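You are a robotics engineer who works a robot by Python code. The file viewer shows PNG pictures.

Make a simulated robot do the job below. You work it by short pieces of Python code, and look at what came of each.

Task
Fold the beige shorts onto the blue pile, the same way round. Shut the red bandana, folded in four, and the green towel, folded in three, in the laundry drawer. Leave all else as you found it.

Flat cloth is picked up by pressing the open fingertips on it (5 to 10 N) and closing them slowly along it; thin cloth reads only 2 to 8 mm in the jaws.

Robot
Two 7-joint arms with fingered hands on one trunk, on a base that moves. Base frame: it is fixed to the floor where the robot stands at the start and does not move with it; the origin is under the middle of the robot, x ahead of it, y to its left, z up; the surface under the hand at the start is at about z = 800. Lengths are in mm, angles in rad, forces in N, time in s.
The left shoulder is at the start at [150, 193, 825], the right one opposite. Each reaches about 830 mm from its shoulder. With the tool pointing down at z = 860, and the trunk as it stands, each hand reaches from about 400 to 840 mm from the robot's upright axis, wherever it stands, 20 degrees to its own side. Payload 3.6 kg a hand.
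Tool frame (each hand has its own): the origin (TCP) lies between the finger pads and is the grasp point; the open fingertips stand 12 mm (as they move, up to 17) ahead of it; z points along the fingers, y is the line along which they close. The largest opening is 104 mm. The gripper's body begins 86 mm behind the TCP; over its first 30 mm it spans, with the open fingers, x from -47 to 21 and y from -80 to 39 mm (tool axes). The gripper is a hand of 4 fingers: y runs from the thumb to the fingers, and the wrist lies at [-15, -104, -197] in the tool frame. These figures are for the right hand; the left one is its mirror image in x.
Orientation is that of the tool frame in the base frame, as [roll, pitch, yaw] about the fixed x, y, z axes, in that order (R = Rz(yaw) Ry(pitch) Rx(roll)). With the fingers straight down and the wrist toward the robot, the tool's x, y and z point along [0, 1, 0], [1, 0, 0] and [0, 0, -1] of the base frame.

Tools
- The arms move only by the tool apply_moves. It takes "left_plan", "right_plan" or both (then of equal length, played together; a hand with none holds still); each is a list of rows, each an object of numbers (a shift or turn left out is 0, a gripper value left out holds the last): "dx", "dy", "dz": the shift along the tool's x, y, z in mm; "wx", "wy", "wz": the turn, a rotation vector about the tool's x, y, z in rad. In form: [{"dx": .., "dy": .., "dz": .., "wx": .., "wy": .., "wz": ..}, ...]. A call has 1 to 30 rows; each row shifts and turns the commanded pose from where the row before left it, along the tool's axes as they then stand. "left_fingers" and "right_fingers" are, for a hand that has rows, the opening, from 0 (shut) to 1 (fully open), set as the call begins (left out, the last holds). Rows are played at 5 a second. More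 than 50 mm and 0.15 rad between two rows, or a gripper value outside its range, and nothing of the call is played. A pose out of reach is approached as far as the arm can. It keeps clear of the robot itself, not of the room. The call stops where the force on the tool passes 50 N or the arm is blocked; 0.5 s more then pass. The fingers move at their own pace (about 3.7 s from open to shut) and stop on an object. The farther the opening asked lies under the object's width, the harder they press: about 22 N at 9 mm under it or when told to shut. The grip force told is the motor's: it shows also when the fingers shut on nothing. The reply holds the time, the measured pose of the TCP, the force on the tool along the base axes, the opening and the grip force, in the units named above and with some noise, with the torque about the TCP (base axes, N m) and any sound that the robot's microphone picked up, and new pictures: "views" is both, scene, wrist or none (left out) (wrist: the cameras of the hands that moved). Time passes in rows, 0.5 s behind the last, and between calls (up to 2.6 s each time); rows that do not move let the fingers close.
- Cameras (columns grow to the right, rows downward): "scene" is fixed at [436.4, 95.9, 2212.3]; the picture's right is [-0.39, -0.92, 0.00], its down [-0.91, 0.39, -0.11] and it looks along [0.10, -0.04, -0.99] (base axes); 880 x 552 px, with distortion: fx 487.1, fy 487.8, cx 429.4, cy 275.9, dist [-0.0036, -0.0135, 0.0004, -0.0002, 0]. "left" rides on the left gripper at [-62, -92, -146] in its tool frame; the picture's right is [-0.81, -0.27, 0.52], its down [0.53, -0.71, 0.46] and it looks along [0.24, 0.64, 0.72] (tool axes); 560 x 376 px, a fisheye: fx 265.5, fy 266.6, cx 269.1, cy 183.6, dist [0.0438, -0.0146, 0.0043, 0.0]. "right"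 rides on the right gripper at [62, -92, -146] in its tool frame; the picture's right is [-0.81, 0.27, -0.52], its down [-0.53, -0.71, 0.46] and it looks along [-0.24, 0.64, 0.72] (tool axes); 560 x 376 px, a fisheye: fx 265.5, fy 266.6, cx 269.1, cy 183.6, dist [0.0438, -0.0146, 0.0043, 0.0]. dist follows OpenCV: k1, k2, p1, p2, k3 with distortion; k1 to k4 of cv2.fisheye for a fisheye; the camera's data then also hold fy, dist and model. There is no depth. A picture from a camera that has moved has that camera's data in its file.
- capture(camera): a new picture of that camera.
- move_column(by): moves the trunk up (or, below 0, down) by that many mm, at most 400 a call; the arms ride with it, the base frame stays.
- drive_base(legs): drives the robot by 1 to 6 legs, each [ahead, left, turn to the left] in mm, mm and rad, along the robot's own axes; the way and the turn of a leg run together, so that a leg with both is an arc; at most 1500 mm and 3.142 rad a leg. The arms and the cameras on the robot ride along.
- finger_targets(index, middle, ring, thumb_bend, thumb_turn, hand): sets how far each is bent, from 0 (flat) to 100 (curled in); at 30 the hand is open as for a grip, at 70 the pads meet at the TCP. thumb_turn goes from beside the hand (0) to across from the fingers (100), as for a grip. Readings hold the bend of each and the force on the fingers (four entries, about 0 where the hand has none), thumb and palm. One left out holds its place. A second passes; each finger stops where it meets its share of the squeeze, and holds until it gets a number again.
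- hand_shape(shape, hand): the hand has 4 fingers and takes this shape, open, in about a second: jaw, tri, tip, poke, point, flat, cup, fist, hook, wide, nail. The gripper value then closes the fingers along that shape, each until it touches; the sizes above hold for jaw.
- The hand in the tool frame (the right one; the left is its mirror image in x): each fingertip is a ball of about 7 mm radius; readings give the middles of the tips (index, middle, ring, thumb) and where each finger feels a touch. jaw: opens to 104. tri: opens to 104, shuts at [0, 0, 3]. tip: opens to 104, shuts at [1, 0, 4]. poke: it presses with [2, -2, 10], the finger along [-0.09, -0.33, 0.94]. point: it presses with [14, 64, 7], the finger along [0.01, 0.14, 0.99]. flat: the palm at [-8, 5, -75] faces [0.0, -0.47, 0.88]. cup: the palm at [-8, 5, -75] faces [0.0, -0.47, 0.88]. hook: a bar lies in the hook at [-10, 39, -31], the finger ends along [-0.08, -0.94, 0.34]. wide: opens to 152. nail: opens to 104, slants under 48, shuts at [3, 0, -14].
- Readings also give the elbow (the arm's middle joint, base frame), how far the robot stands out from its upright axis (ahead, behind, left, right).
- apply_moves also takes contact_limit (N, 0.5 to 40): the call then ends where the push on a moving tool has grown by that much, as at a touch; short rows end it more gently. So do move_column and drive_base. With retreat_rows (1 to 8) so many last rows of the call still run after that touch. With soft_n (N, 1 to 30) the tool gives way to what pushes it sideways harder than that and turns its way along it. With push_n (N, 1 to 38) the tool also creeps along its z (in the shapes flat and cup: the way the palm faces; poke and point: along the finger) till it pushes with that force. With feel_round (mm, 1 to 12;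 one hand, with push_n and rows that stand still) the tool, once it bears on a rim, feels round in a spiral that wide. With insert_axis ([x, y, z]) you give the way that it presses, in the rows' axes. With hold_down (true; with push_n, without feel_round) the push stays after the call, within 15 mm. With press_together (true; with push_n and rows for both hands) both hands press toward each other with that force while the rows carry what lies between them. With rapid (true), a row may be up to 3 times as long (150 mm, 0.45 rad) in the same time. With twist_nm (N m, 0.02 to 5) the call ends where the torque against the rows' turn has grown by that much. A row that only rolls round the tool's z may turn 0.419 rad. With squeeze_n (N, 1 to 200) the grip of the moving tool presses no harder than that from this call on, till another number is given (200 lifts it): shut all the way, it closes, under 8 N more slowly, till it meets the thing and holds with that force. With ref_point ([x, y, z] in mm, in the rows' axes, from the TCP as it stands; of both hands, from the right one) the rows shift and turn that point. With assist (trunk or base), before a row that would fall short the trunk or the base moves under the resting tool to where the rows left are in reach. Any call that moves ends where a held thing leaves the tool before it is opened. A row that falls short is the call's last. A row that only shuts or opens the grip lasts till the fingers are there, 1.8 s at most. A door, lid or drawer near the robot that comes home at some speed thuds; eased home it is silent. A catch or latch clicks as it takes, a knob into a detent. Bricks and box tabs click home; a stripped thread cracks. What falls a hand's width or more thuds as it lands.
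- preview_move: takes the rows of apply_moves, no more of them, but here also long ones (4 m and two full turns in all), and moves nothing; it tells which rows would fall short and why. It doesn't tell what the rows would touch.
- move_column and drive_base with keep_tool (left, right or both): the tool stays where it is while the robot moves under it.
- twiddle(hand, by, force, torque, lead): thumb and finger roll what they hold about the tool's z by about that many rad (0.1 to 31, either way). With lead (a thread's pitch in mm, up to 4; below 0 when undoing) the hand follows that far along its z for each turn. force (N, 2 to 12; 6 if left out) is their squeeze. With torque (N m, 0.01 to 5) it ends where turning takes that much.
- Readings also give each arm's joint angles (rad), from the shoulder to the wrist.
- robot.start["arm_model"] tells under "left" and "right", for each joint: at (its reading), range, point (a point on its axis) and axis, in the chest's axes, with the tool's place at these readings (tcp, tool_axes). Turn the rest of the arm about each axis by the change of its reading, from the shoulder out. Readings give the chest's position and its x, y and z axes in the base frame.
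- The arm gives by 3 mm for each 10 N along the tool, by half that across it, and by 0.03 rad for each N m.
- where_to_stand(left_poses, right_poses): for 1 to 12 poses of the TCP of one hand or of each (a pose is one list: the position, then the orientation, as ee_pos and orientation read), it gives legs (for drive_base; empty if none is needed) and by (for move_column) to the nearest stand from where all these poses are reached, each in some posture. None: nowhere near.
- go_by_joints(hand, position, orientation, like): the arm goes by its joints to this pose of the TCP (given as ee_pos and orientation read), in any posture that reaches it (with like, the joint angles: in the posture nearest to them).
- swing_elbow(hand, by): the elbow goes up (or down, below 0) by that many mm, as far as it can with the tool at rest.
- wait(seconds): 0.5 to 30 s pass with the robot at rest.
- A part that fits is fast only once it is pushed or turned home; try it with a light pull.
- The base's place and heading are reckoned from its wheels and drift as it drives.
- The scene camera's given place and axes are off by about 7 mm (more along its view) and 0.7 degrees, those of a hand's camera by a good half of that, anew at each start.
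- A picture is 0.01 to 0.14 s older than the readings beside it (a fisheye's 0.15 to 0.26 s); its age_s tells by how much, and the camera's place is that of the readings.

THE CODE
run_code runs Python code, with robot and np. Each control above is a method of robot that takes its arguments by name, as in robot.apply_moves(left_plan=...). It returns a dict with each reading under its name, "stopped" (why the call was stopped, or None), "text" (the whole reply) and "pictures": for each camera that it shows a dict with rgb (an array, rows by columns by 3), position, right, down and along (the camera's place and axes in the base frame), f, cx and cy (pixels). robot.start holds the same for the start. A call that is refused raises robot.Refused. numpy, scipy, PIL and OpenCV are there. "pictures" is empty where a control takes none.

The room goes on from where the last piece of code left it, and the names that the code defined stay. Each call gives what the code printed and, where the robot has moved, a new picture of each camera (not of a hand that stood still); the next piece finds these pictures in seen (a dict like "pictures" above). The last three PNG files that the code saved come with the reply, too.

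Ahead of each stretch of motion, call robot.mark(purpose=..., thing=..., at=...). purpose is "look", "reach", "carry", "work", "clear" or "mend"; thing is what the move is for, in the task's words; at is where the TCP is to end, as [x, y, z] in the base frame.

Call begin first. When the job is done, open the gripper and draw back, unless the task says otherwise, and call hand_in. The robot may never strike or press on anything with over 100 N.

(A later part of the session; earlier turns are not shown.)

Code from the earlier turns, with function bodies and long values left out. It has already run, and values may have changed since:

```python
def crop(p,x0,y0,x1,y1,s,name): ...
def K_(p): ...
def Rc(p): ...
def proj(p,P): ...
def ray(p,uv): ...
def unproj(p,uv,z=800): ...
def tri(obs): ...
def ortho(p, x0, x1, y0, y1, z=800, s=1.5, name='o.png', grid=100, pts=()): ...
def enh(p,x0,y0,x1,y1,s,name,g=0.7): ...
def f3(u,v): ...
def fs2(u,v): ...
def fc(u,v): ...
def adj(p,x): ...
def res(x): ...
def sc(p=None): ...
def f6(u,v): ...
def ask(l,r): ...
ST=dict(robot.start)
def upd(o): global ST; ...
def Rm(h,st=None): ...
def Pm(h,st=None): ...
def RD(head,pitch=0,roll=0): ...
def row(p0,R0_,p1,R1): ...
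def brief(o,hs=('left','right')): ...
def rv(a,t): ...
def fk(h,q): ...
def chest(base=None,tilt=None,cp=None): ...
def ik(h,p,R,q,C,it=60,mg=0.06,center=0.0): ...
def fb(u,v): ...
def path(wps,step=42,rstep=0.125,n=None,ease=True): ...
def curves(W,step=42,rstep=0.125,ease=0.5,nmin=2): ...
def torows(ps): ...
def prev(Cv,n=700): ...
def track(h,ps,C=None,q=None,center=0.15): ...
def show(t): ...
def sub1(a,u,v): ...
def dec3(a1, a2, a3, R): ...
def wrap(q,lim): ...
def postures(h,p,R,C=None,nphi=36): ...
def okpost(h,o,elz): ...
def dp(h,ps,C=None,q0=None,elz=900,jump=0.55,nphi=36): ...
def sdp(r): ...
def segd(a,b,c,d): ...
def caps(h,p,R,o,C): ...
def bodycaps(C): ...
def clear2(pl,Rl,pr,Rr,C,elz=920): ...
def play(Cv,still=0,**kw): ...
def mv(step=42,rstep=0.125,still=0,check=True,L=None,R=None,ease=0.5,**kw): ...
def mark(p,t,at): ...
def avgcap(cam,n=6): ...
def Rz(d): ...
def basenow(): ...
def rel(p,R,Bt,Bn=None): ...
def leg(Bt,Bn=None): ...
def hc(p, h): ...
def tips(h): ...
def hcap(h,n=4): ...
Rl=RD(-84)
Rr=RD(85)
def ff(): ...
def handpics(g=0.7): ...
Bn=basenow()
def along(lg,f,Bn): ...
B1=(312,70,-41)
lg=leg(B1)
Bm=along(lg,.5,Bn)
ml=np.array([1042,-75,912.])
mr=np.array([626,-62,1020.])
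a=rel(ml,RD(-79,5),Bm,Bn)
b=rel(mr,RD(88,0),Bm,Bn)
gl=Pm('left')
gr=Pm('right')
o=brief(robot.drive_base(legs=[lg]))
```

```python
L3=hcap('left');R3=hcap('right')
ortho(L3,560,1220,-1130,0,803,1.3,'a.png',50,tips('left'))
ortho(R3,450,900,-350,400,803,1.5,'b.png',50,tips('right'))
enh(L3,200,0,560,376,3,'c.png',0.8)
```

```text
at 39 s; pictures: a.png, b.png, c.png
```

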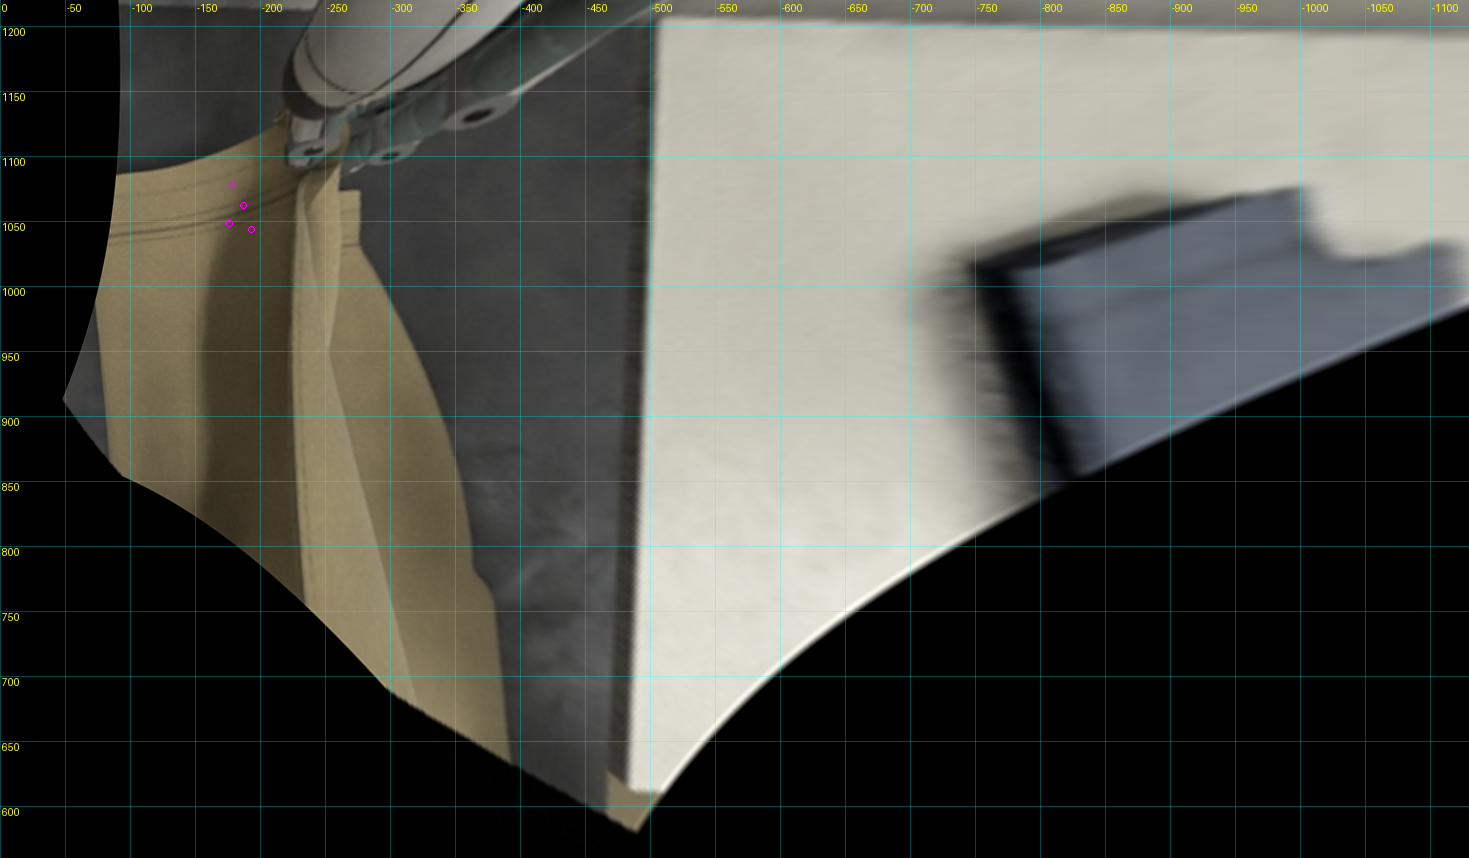

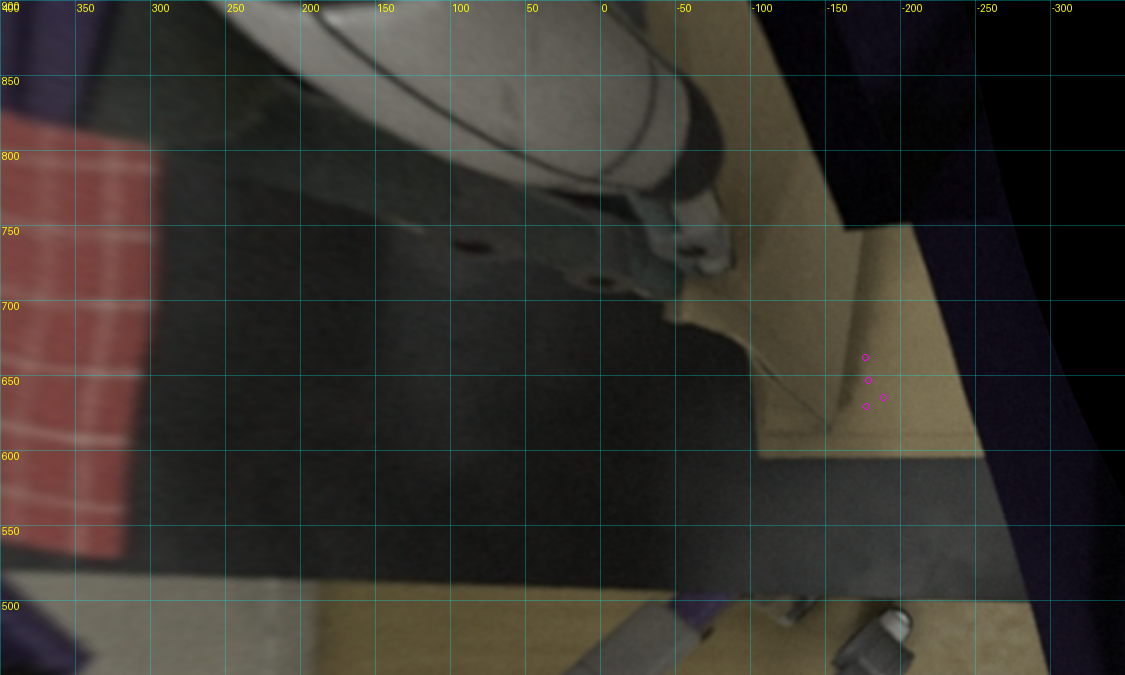

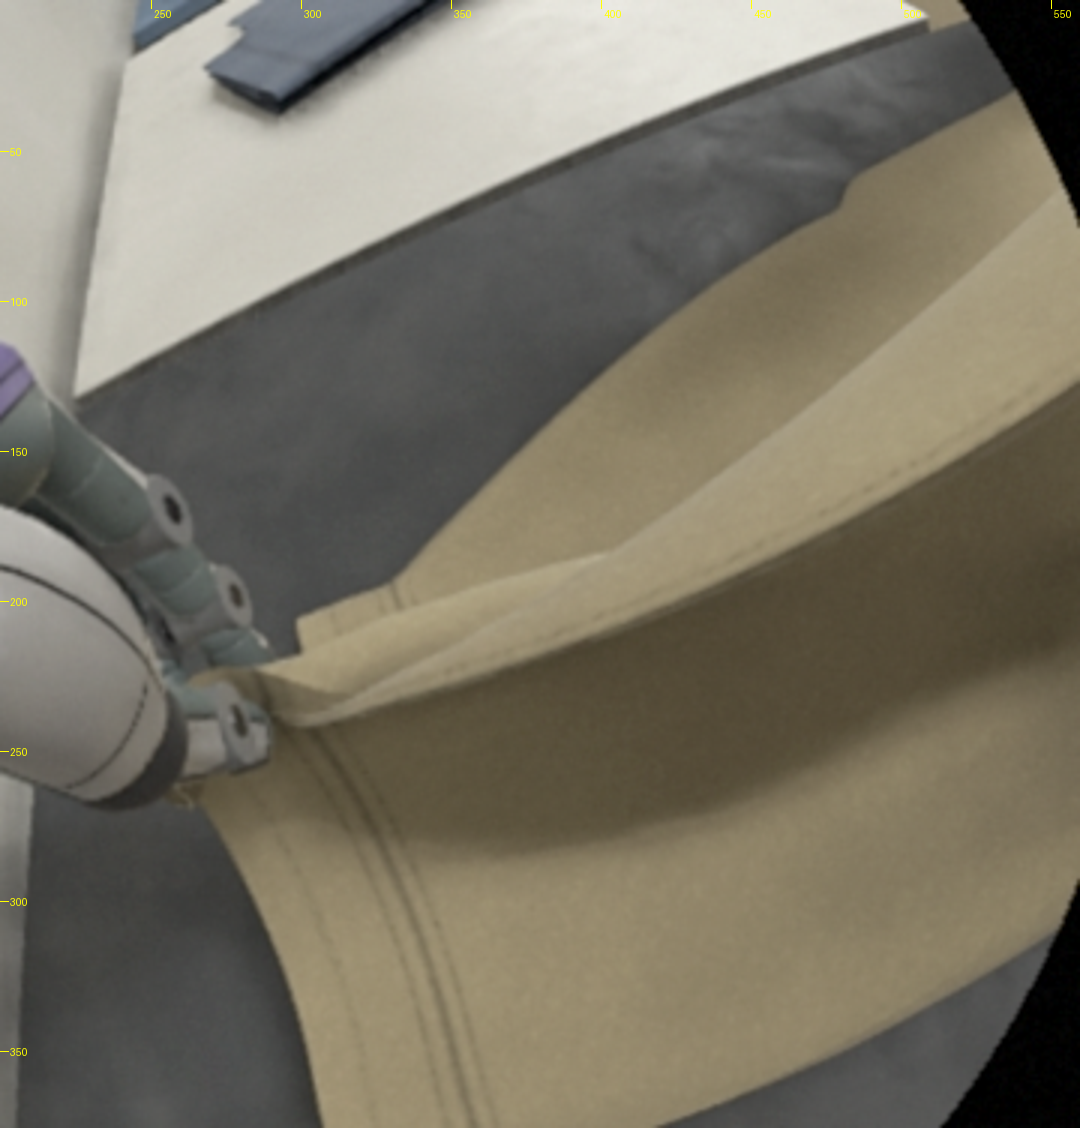

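```python
B2=(345,-130,-33)
a=(np.array([1047,-203,885.]),RD(-82,0));b=(np.array([620,-295,935.]),RD(90,25))
ea=(np.array([1043,-232,842.]),RD(-88,-40));eb=(np.array([612,-362,842.]),RD(95,45))
print(clear2(*a,*b,chest(),880),clear2(*a,*b,chest(B2),880),clear2(*ea,*eb,chest(B2),860))
mark('work','beige shorts',eb[0])
o=mv(L=[a],R=[(np.array([628,-245,985.]),RD(90,12)),b],step=25)
o=brief(robot.drive_base(legs=[leg(B2)],keep_tool='both'))
ortho(sc(o['pictures']['scene']),480,1200,-620,200,803,1.3,'c.png',50)
```

```text
[164, 164, 165, 275, 596, 510, 33, 8] [91, 96, 91, 156, 527, 344, 22, 9] [164, 164, 165, 275, 592, 421, 30, 7]
Traceback (most recent call last):
  File "code26", line 7, in <module>
    o=mv(L=[a],R=[(np.array([628,-245,985.]),RD(90,12)),b],step=25)
  File "code13", line 14, in mv
    Cv=curves(W,step,rstep,ease)
  File "code9", line 18, in curves
    seg=np.max([path(w,step,rstep) for w in W.values()],axis=0);T=np.r_[0,np.cumsum(seg)]
ValueError: setting an array element with a sequence. The requested array has an inhomogeneous shape after 1 dimensions. The detected shape was (2,) + inhomogeneous part.
at 39 s; pictures: none, as the robot has not moved
```

```python
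B2=(345,-140,-34)
o=mv(L=[((Pm('left')+a[0])/2+[0,0,2],RD(-80,2)),a],R=[(np.array([628,-245,985.]),RD(90,12)),b],step=25)
o=brief(robot.drive_base(legs=[leg(B2)],keep_tool='both'))
ortho(sc(o['pictures']['scene']),480,1200,-620,200,803,1.3,'c.png',50)
```

```text
7 rows: every row is in reach
t 40.6 stopped: None | base [314.4, 70.1, -0.723] chest [370.4, 21.2, 1049.3]
  left [1046.5, -203.2, 885.0] [3.136, -0.002, 0.138] F [-2.3, -0.1, -0.3] w 0.0 g 21.9 q [2.17, 0.51, -1.15, 0.52, 1.64, -1.26, -0.77] el [810.0, 65.0, 1041.0]
  right [619.9, -295.1, 935.1] [2.704, 0.005, 3.139] F [2.1, 0.9, -0.3] w 0.0 g 21.7 q [1.86, 0.51, -0.84, 1.32, 2.27, -1.87, -1.24] el [372.0, -415.0, 961.0]
  # left joints allow a turn about the tool's z of: [0.0, -1.92]
  # right joints allow a turn about the tool's z of: [4.712, -1.222]
t 45.5 stopped: None | base [341.8, -134.9, -0.6] chest [407.1, -179.1, 1050.0]
  left [1046.4, -206.6, 885.2] [3.142, -0.005, 0.133] F [-1.9, -0.2, -0.1] w 0.0 g 21.9 q [1.98, 1.0, -1.06, 1.23, 1.74, -1.33, -0.67] el [825.0, 71.0, 1012.0]
  right [619.1, -294.9, 935.0] [2.711, 0.002, 3.134] F [1.9, 0.5, -0.1] w 0.0 g 21.9 q [1.71, 0.6, -0.88, 2.12, 2.15, -1.3, -0.72] el [427.0, -618.0, 928.0]
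at 46 s; pictures: scene, right, left, c.png
```

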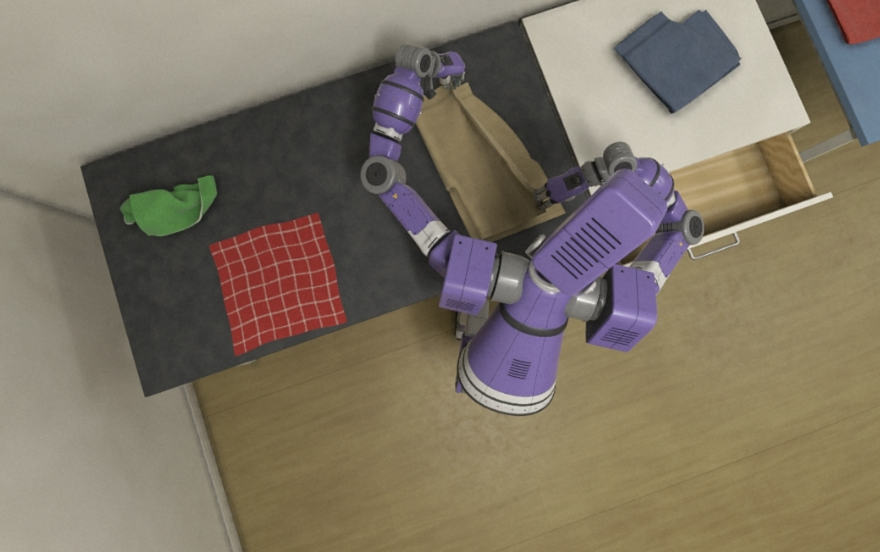

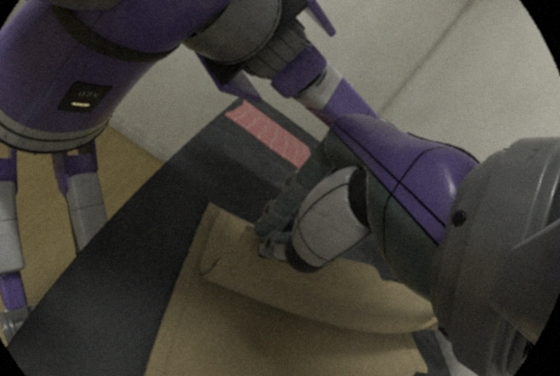

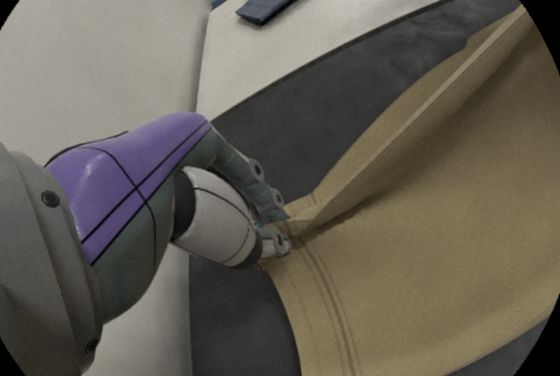

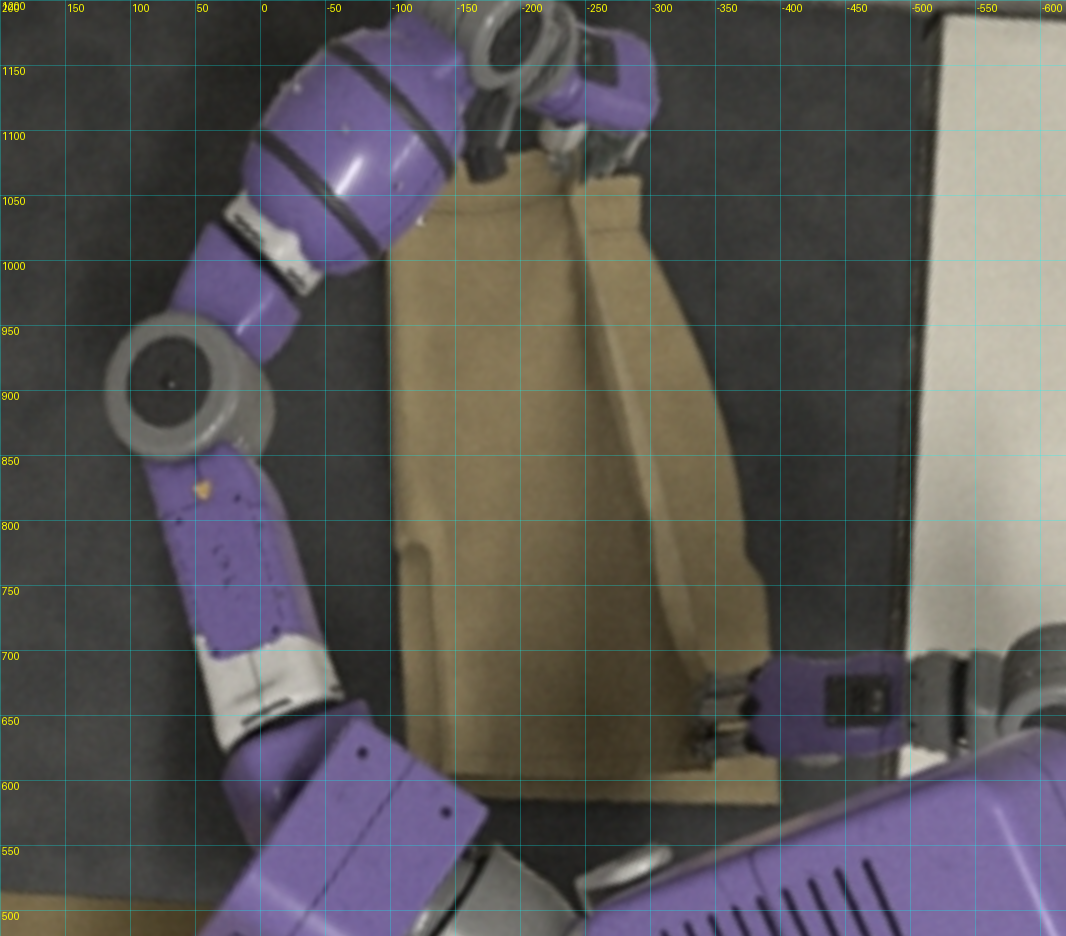

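```python
ea=(np.array([1039,-234,842.]),RD(-86,-36));eb=(np.array([620,-356,842.]),RD(95,35))
print([ (o_['el'].round().tolist(),round(o_['mg'],2)) for o_ in postures('right',*eb)][::3])
ma=(np.array([1042,-222,862.]),RD(-84,-22));mb=(np.array([620,-335,880.]),RD(93,31))
prev(curves({'left':[ma,ea],'right':[mb,eb]}))
o=mv(L=[ma],R=[mb],step=20,rstep=0.09)
if ST['right_elbow'][2]>880: o=mv(L=[ea],R=[eb],step=16,rstep=0.08)
ortho(sc(),480,1200,-620,200,803,1.3,'c.png',50)
```

```text
[([437.0, -621.0, 1125.0], np.float64(0.1)), ([420.0, -636.0, 1095.0], np.float64(0.1)), ([392.0, -650.0, 1024.0], np.float64(0.05)), ([392.0, -650.0, 1024.0], np.float64(0.18)), ([377.0, -641.0, 950.0], np.float64(0.34)), ([374.0, -628.0, 913.0], np.float64(0.65)), ([381.0, -587.0, 849.0], np.float64(0.43)), ([390.0, -560.0, 822.0], np.float64(0.3)), ([416.0, -499.0, 785.0], np.float64(0.04))]
7 rows: every row is in reach
6 rows: every row is in reach
t 47.3 stopped: None | base [341.8, -135.0, -0.6] chest [407.2, -179.2, 1050.0]
  left [1041.6, -222.2, 862.0] [-2.758, -0.002, 0.104] F [-0.8, -0.1, -0.2] w 0.0 g 22.1 q [2.12, 0.75, -1.22, 1.01, 1.52, -1.57, -0.62] el [842.0, -9.0, 1028.0]
  right [620.0, -335.4, 880.0] [2.604, 0.0, -3.093] F [1.4, 0.6, 0.0] w 0.0 g 22.4 q [1.52, 0.66, -0.84, 1.98, 2.22, -1.41, -1.03] el [390.0, -612.0, 890.0]
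  # left joints allow a turn about the tool's z of: [0.349, -2.793]
  # right joints allow a turn about the tool's z of: [1.396, -2.443]
5 rows: every row is in reach
t 48.9 stopped: None | base [341.8, -135.0, -0.6] chest [407.3, -179.3, 1049.5]
  left [1039.7, -234.0, 842.4] [-2.513, 0.001, 0.074] F [-0.9, 0.1, 0.0] w 0.0 g 22.1 q [2.16, 0.54, -1.34, 0.77, 1.4, -1.68, -0.68] el [839.0, -76.0, 1033.0]
  right [620.4, -355.3, 842.1] [2.529, 0.0, -3.056] F [1.3, 0.7, 0.8] w 0.0 g 22.0 q [1.43, 0.67, -0.85, 1.85, 2.26, -1.48, -1.23] el [377.0, -606.0, 873.0]
  # left joints allow a turn about the tool's z of: [0.175, -2.443]
  # right joints allow a turn about the tool's z of: [1.92, -2.094]
at 49 s; pictures: scene, right, left, c.png
```

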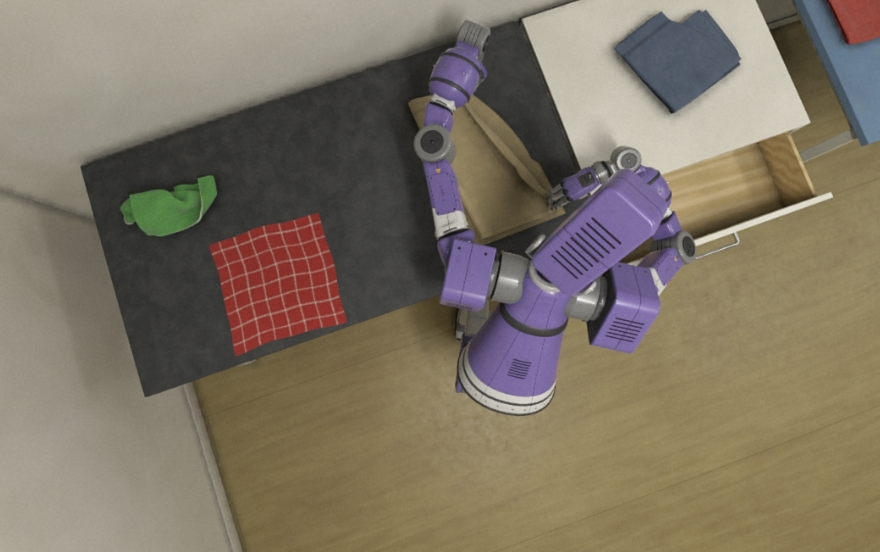

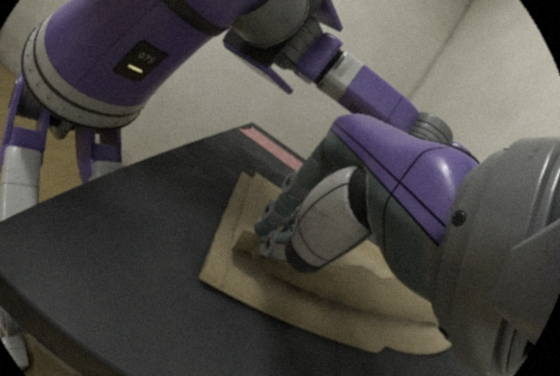

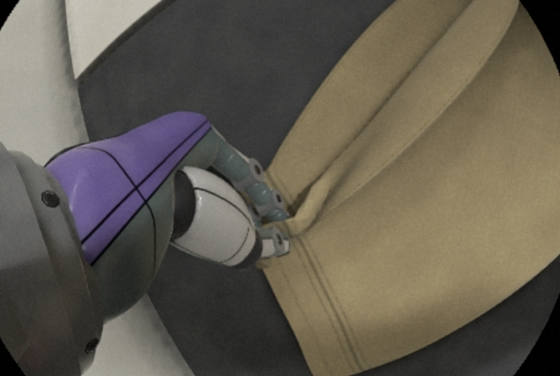

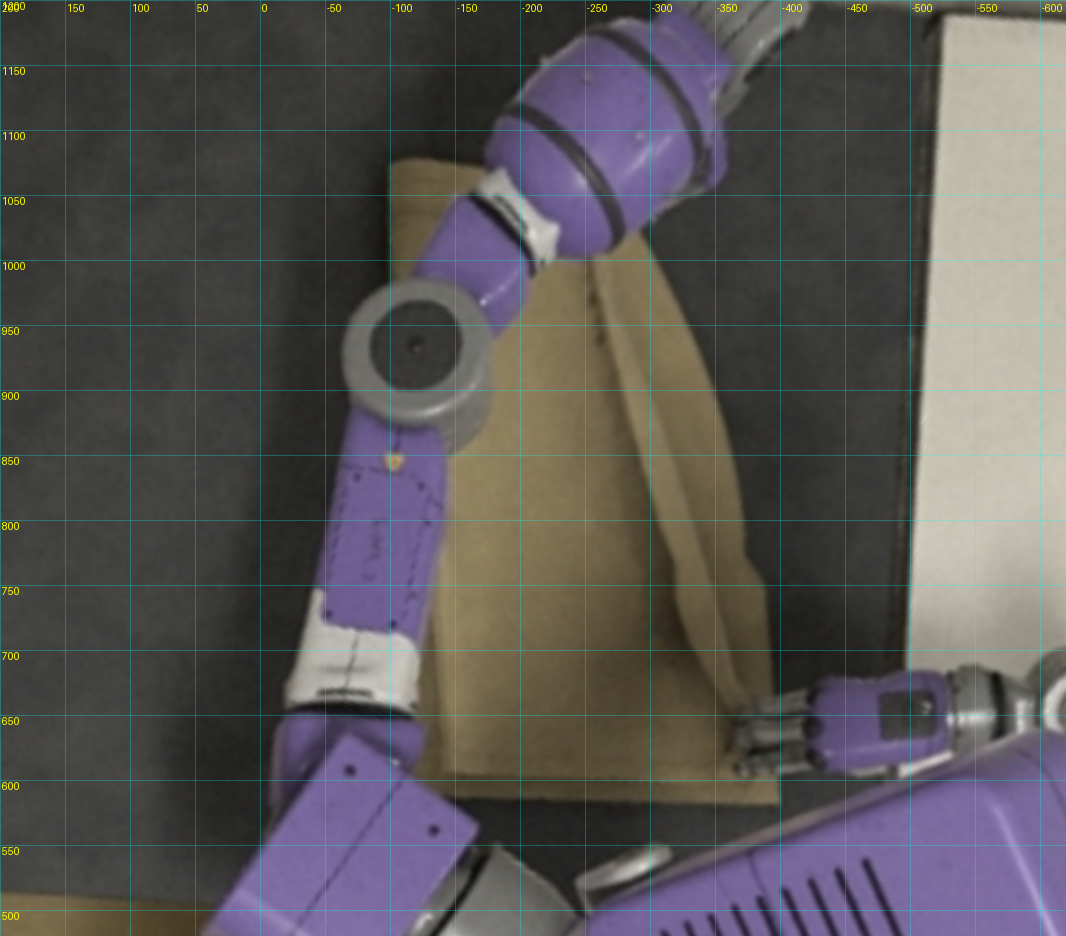

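```python
o=mv(L=[(np.array([1027,-236,838.]),RD(-88,-40))],R=[(np.array([610,-356,838.]),RD(95,38))],step=8,rstep=0.05)
mark('clear','beige shorts',[610,-385,845])
pl,pr=Pm('left'),Pm('right');Rl,Rr=Rm('left'),Rm('right')
sl=[0,0,0,0,2,5,9,14,20,26]
Cv={'left':[(pl+[0,-s,s*.15],Rl) for s in sl],'right':[(pr+[0,-s,s*.15],Rr) for s in sl]}
prev(Cv)
o=play(Cv,left_fingers=0.4,right_fingers=0.4)
ortho(sc(),480,1200,-620,200,803,1.3,'c.png',50)
```

```text
3 rows: every row is in reach
t 50.2 stopped: None | base [341.8, -135.0, -0.6] chest [407.2, -179.4, 1049.5]
  left [1026.8, -236.0, 837.9] [-2.449, 0.0, 0.037] F [-0.1, -0.1, 0.4] w 0.0 g 22.0 q [2.15, 0.53, -1.36, 0.83, 1.38, -1.72, -0.66] el [839.0, -78.0, 1030.0]
  right [609.5, -356.4, 838.1] [2.477, -0.003, -3.049] F [1.9, 1.0, 0.5] w 0.0 g 21.7 q [1.38, 0.69, -0.83, 1.85, 2.29, -1.49, -1.26] el [365.0, -605.0, 866.0]
  # left joints allow a turn about the tool's z of: [0.175, -2.618]
  # right joints allow a turn about the tool's z of: [1.92, -2.094]
9 rows: every row is in reach
t 53.4 stopped: None | base [341.8, -135.0, -0.6] chest [407.2, -179.4, 1049.5]
  left [1026.4, -262.0, 841.6] [-2.449, 0.001, 0.036] F [0.1, 0.4, 0.0] w 41.6 g 0.0 q [2.17, 0.43, -1.36, 0.69, 1.37, -1.71, -0.69] el [832.0, -111.0, 1035.0]
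  right [609.7, -382.4, 841.6] [2.477, -0.004, -3.049] F [0.5, 0.2, 0.2] w 41.6 g 0.1 q [1.4, 0.71, -0.8, 1.79, 2.33, -1.56, -1.29] el [362.0, -609.0, 872.0]
  # left joints allow a turn about the tool's z of: [0.175, -2.443]
  # right joints allow a turn about the tool's z of: [3.84, -2.094]
at 54 s; pictures: scene, right, left, c.png
```

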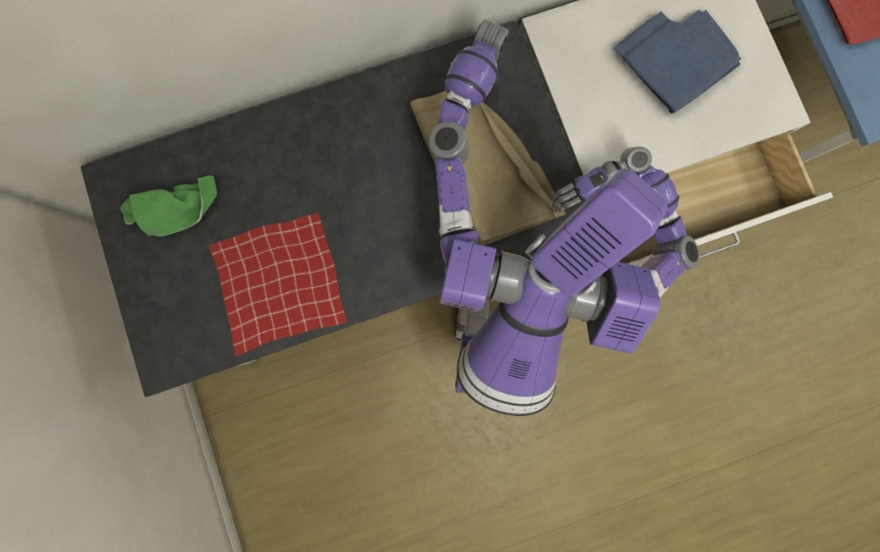

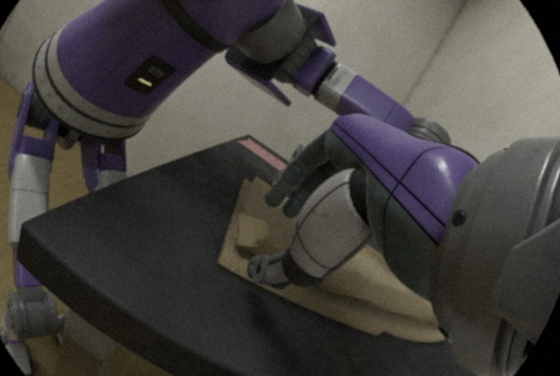

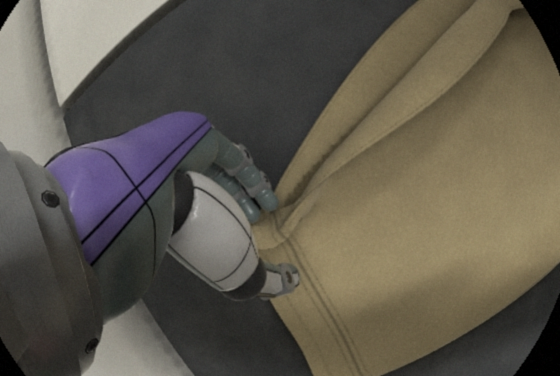

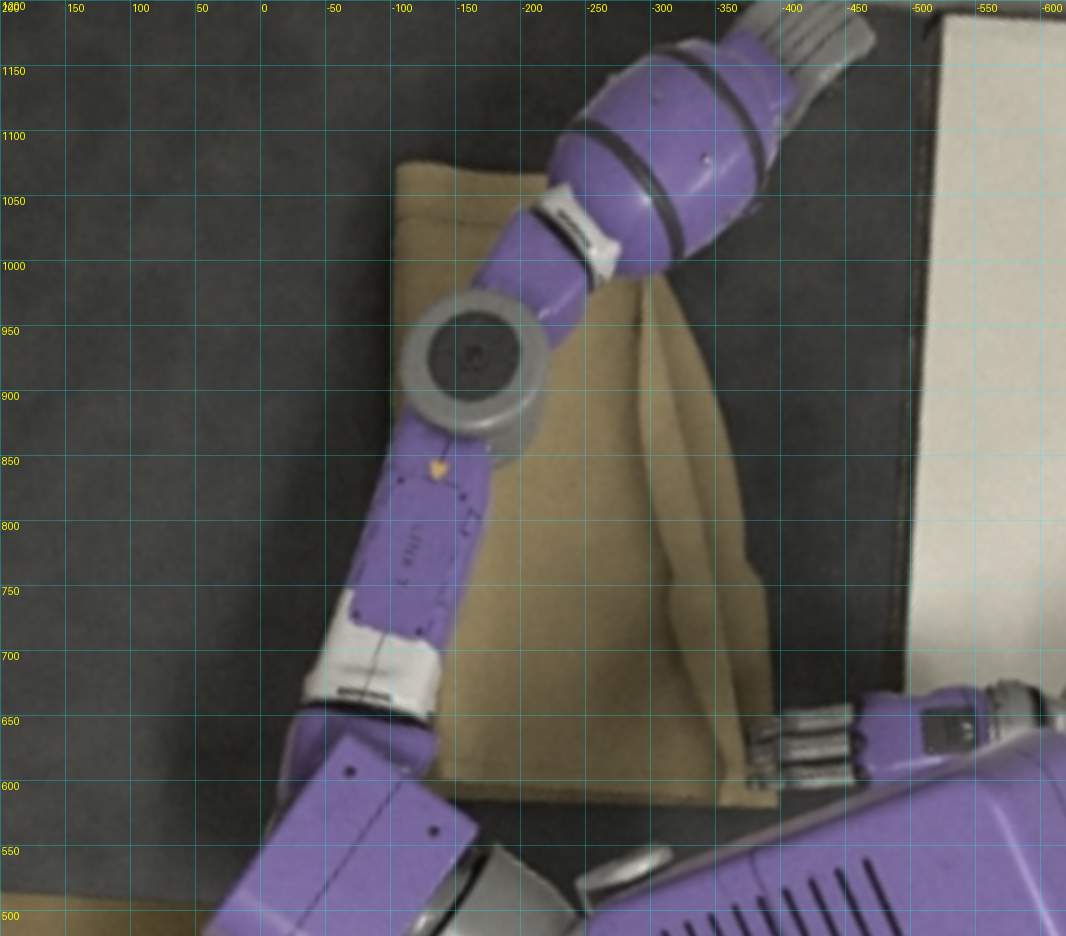

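```python
L4=hcap('left',6);R4=hcap('right',6)
enh(L4,220,0,560,320,4,'a.png',0.8);enh(R4,190,150,470,376,5,'b.png',0.6)
ortho(L4,650,1120,-480,-50,812,2.2,'c.png',50,tips('left'))
```

```text
at 54 s; pictures: a.png, b.png, c.png
```

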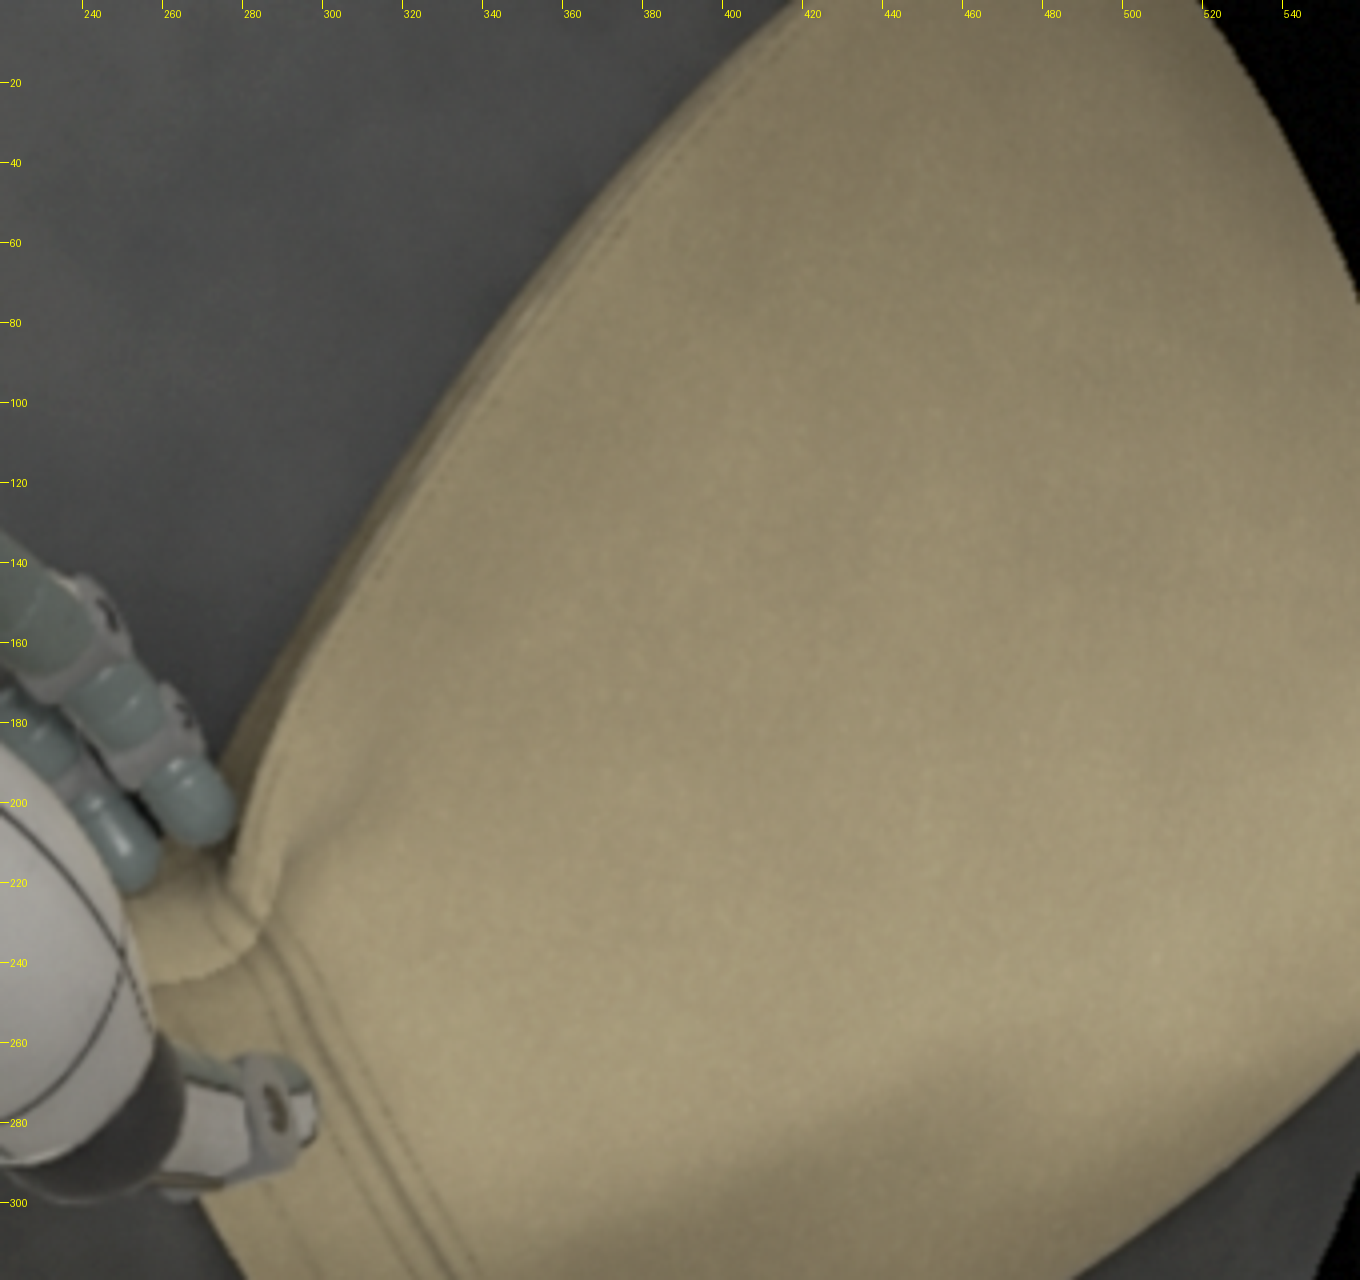

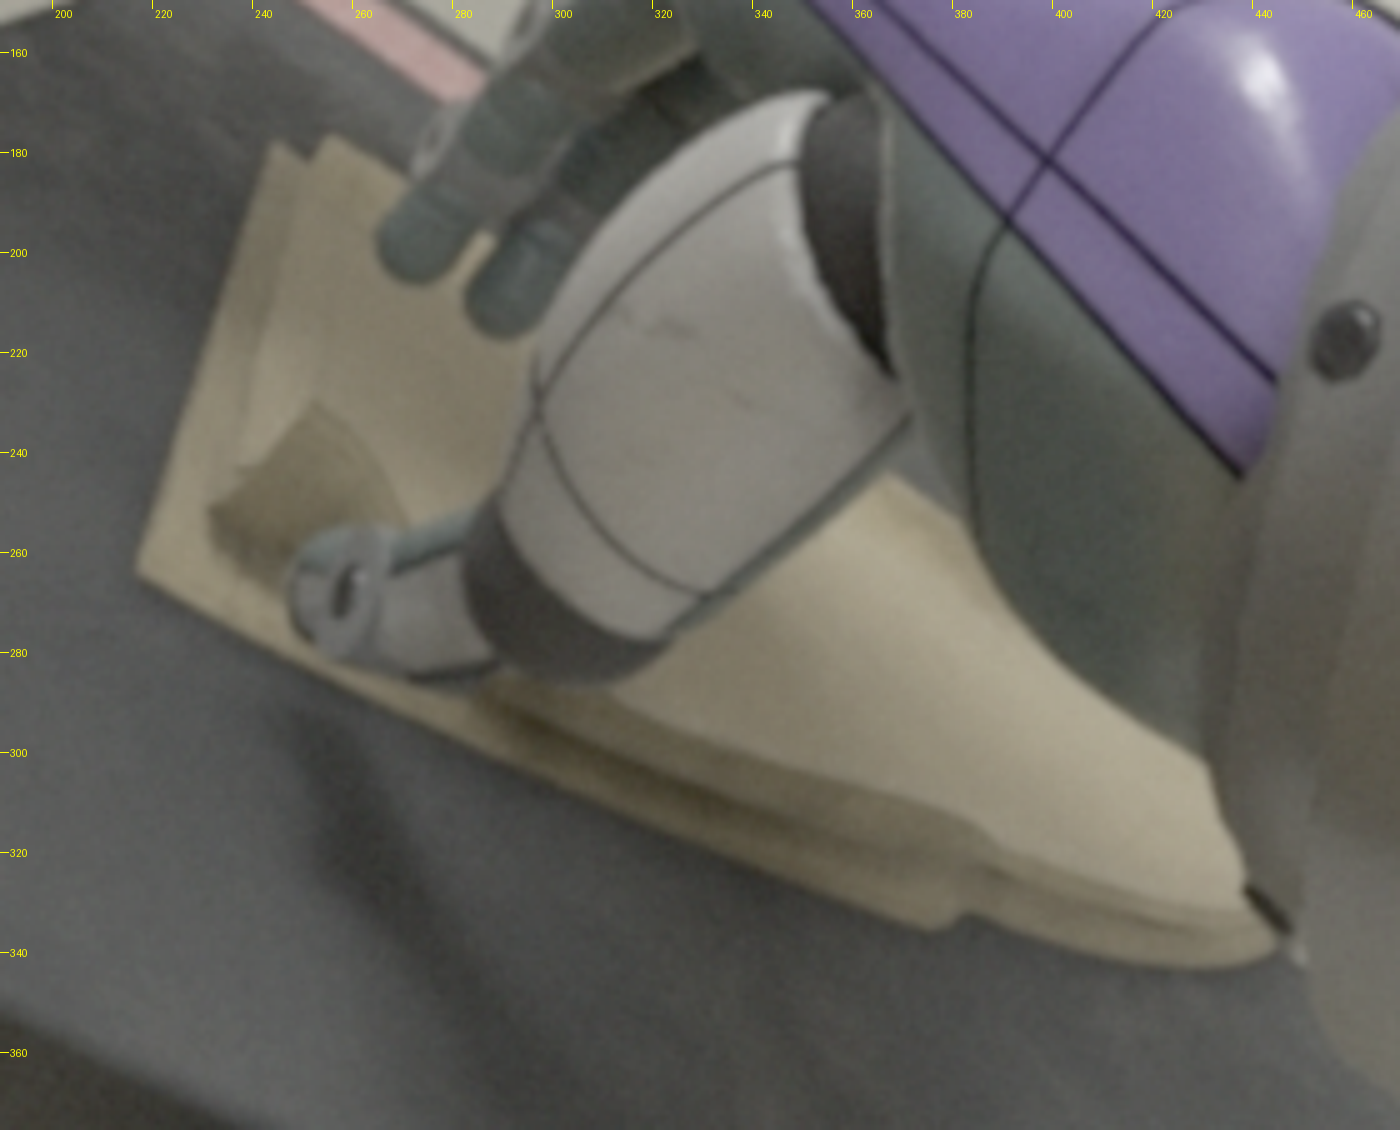

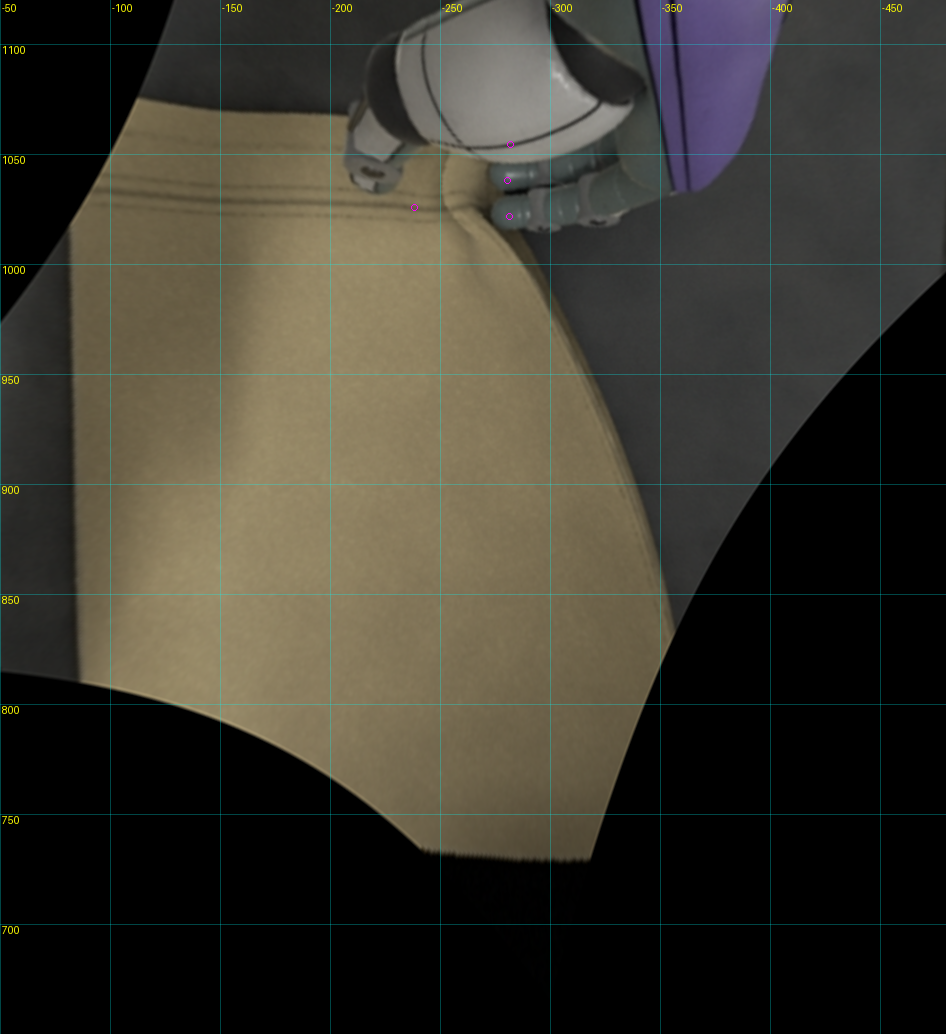

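```python
B3=(185,-225,0)
a=rel([812,-128,905],RD(-1),B3);b=rel([808,-322,905],RD(-1),B3)
pl,pr=Pm('left'),Pm('right')
WL=[(pl+[0,-22,14],RD(-88,-38)),(pl+[-25,-60,75],RD(-75,-20)),a]
WR=[(pr+[0,-25,14],RD(95,36)),(pr+[25,-70,90],RD(75,18)),b]
Cv=curves({'left':WL,'right':WR});prev(Cv)
print(sdp(dp('right',Cv['right'],q0=np.array(ST['right_joint angles']),elz=830)))
print(sdp(dp('left',Cv['left'],q0=np.array(ST['left_joint angles']),elz=850)))
mark('clear','beige shorts',b[0])
o=play(Cv,left_fingers=0.75,right_fingers=0.75)
```

```text
21 rows: every row is in reach
mg 0.42 dmax 436 q0 [1.41, 0.72, -0.83, 1.79, 2.34, -1.55, -1.31] el [361.0, -612.0, 876.0] q1 [2.17, 0.61, -1.33, 1.72, 1.01, -1.5, 1.08] el [448.0, -630.0, 1037.0]
mg 0.42 dmax 591 q0 [2.3, 0.43, -1.77, 0.69, 1.72, -1.58, -0.69] el [831.0, -110.0, 1062.0] q1 [2.32, 0.63, -1.54, 1.7, 1.12, -1.35, 1.1] el [840.0, -48.0, 1072.0]
t 58.9 stopped: None | base [341.8, -135.0, -0.6] chest [407.0, -179.3, 1050.5]
  left [913.8, -408.5, 904.1] [-3.138, -0.007, 0.949] F [0.2, 0.1, -0.1] w 78.0 g 0.0 q [2.14, 0.6, -1.3, 1.7, 1.0, -1.49, 1.02] el [841.0, -56.0, 1031.0]
  right [801.0, -566.3, 905.8] [3.135, -0.003, 0.951] F [-0.2, -0.2, 0.1] w 78.4 g 0.2 q [2.04, 0.58, -1.16, 1.73, 0.91, -1.59, 1.02] el [454.0, -625.0, 1008.0]
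  # left joints allow a turn about the tool's z of: [2.094, -1.92]
  # right joints allow a turn about the tool's z of: [1.92, -2.094]
at 59 s; pictures: scene, right, left
```

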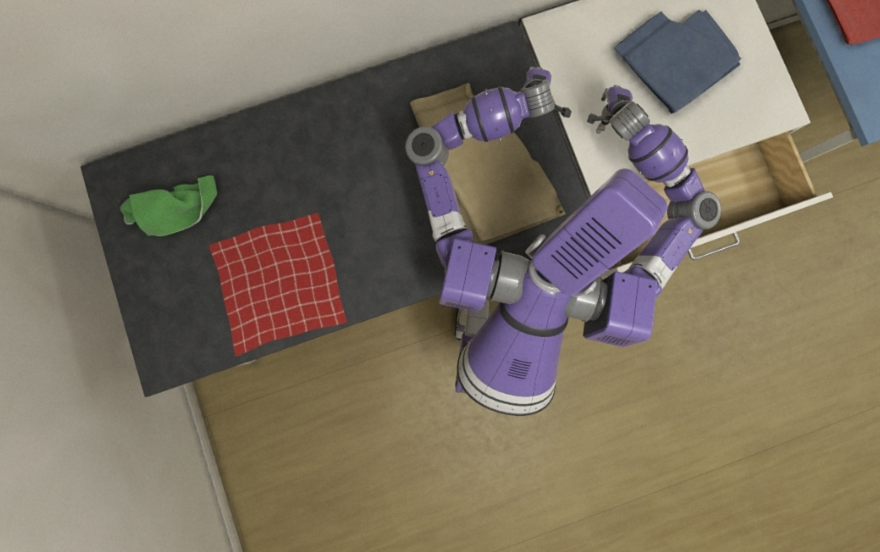

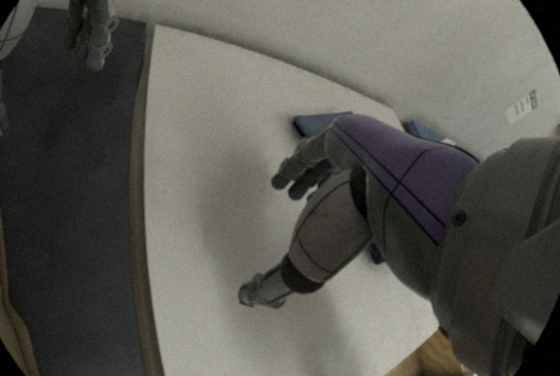

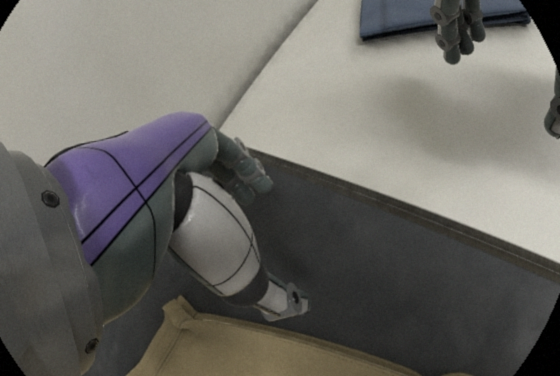

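```python
L5=hcap('left');R5=hcap('right');S5=sc(avgcap('scene'))
mark('reach','beige shorts',[808,-322,905])
o=brief(robot.drive_base(legs=[leg(B3)]))
L6=hcap('left');R6=hcap('right')
ortho(S5,520,1130,-480,0,808,1.8,'c.png',50)
ortho(L6,520,1130,-560,60,808,1.8,'a.png',50,np.r_[tips('left'),tips('right')])
ortho(R6,520,1130,-560,60,808,1.8,'b.png',50,np.r_[tips('left'),tips('right')])
```

```text
t 61.1 stopped: None | base [183.1, -228.4, -0.029] chest [261.9, -228.6, 1050.5]
  left [812.1, -149.0, 904.4] [-3.136, -0.007, 1.518] F [-0.3, 0.3, 0.3] w 78.0 g 0.1 q [2.14, 0.6, -1.3, 1.7, 1.0, -1.49, 1.02] el [562.0, 109.0, 1032.0]
  right [802.0, -342.9, 905.8] [3.136, -0.004, 1.522] F [0.1, -0.1, -0.1] w 78.4 g 0.1 q [2.04, 0.58, -1.16, 1.73, 0.91, -1.59, 1.02] el [542.0, -579.0, 1008.0]
at 61 s; pictures: scene, right, left, c.png, a.png, b.png
```

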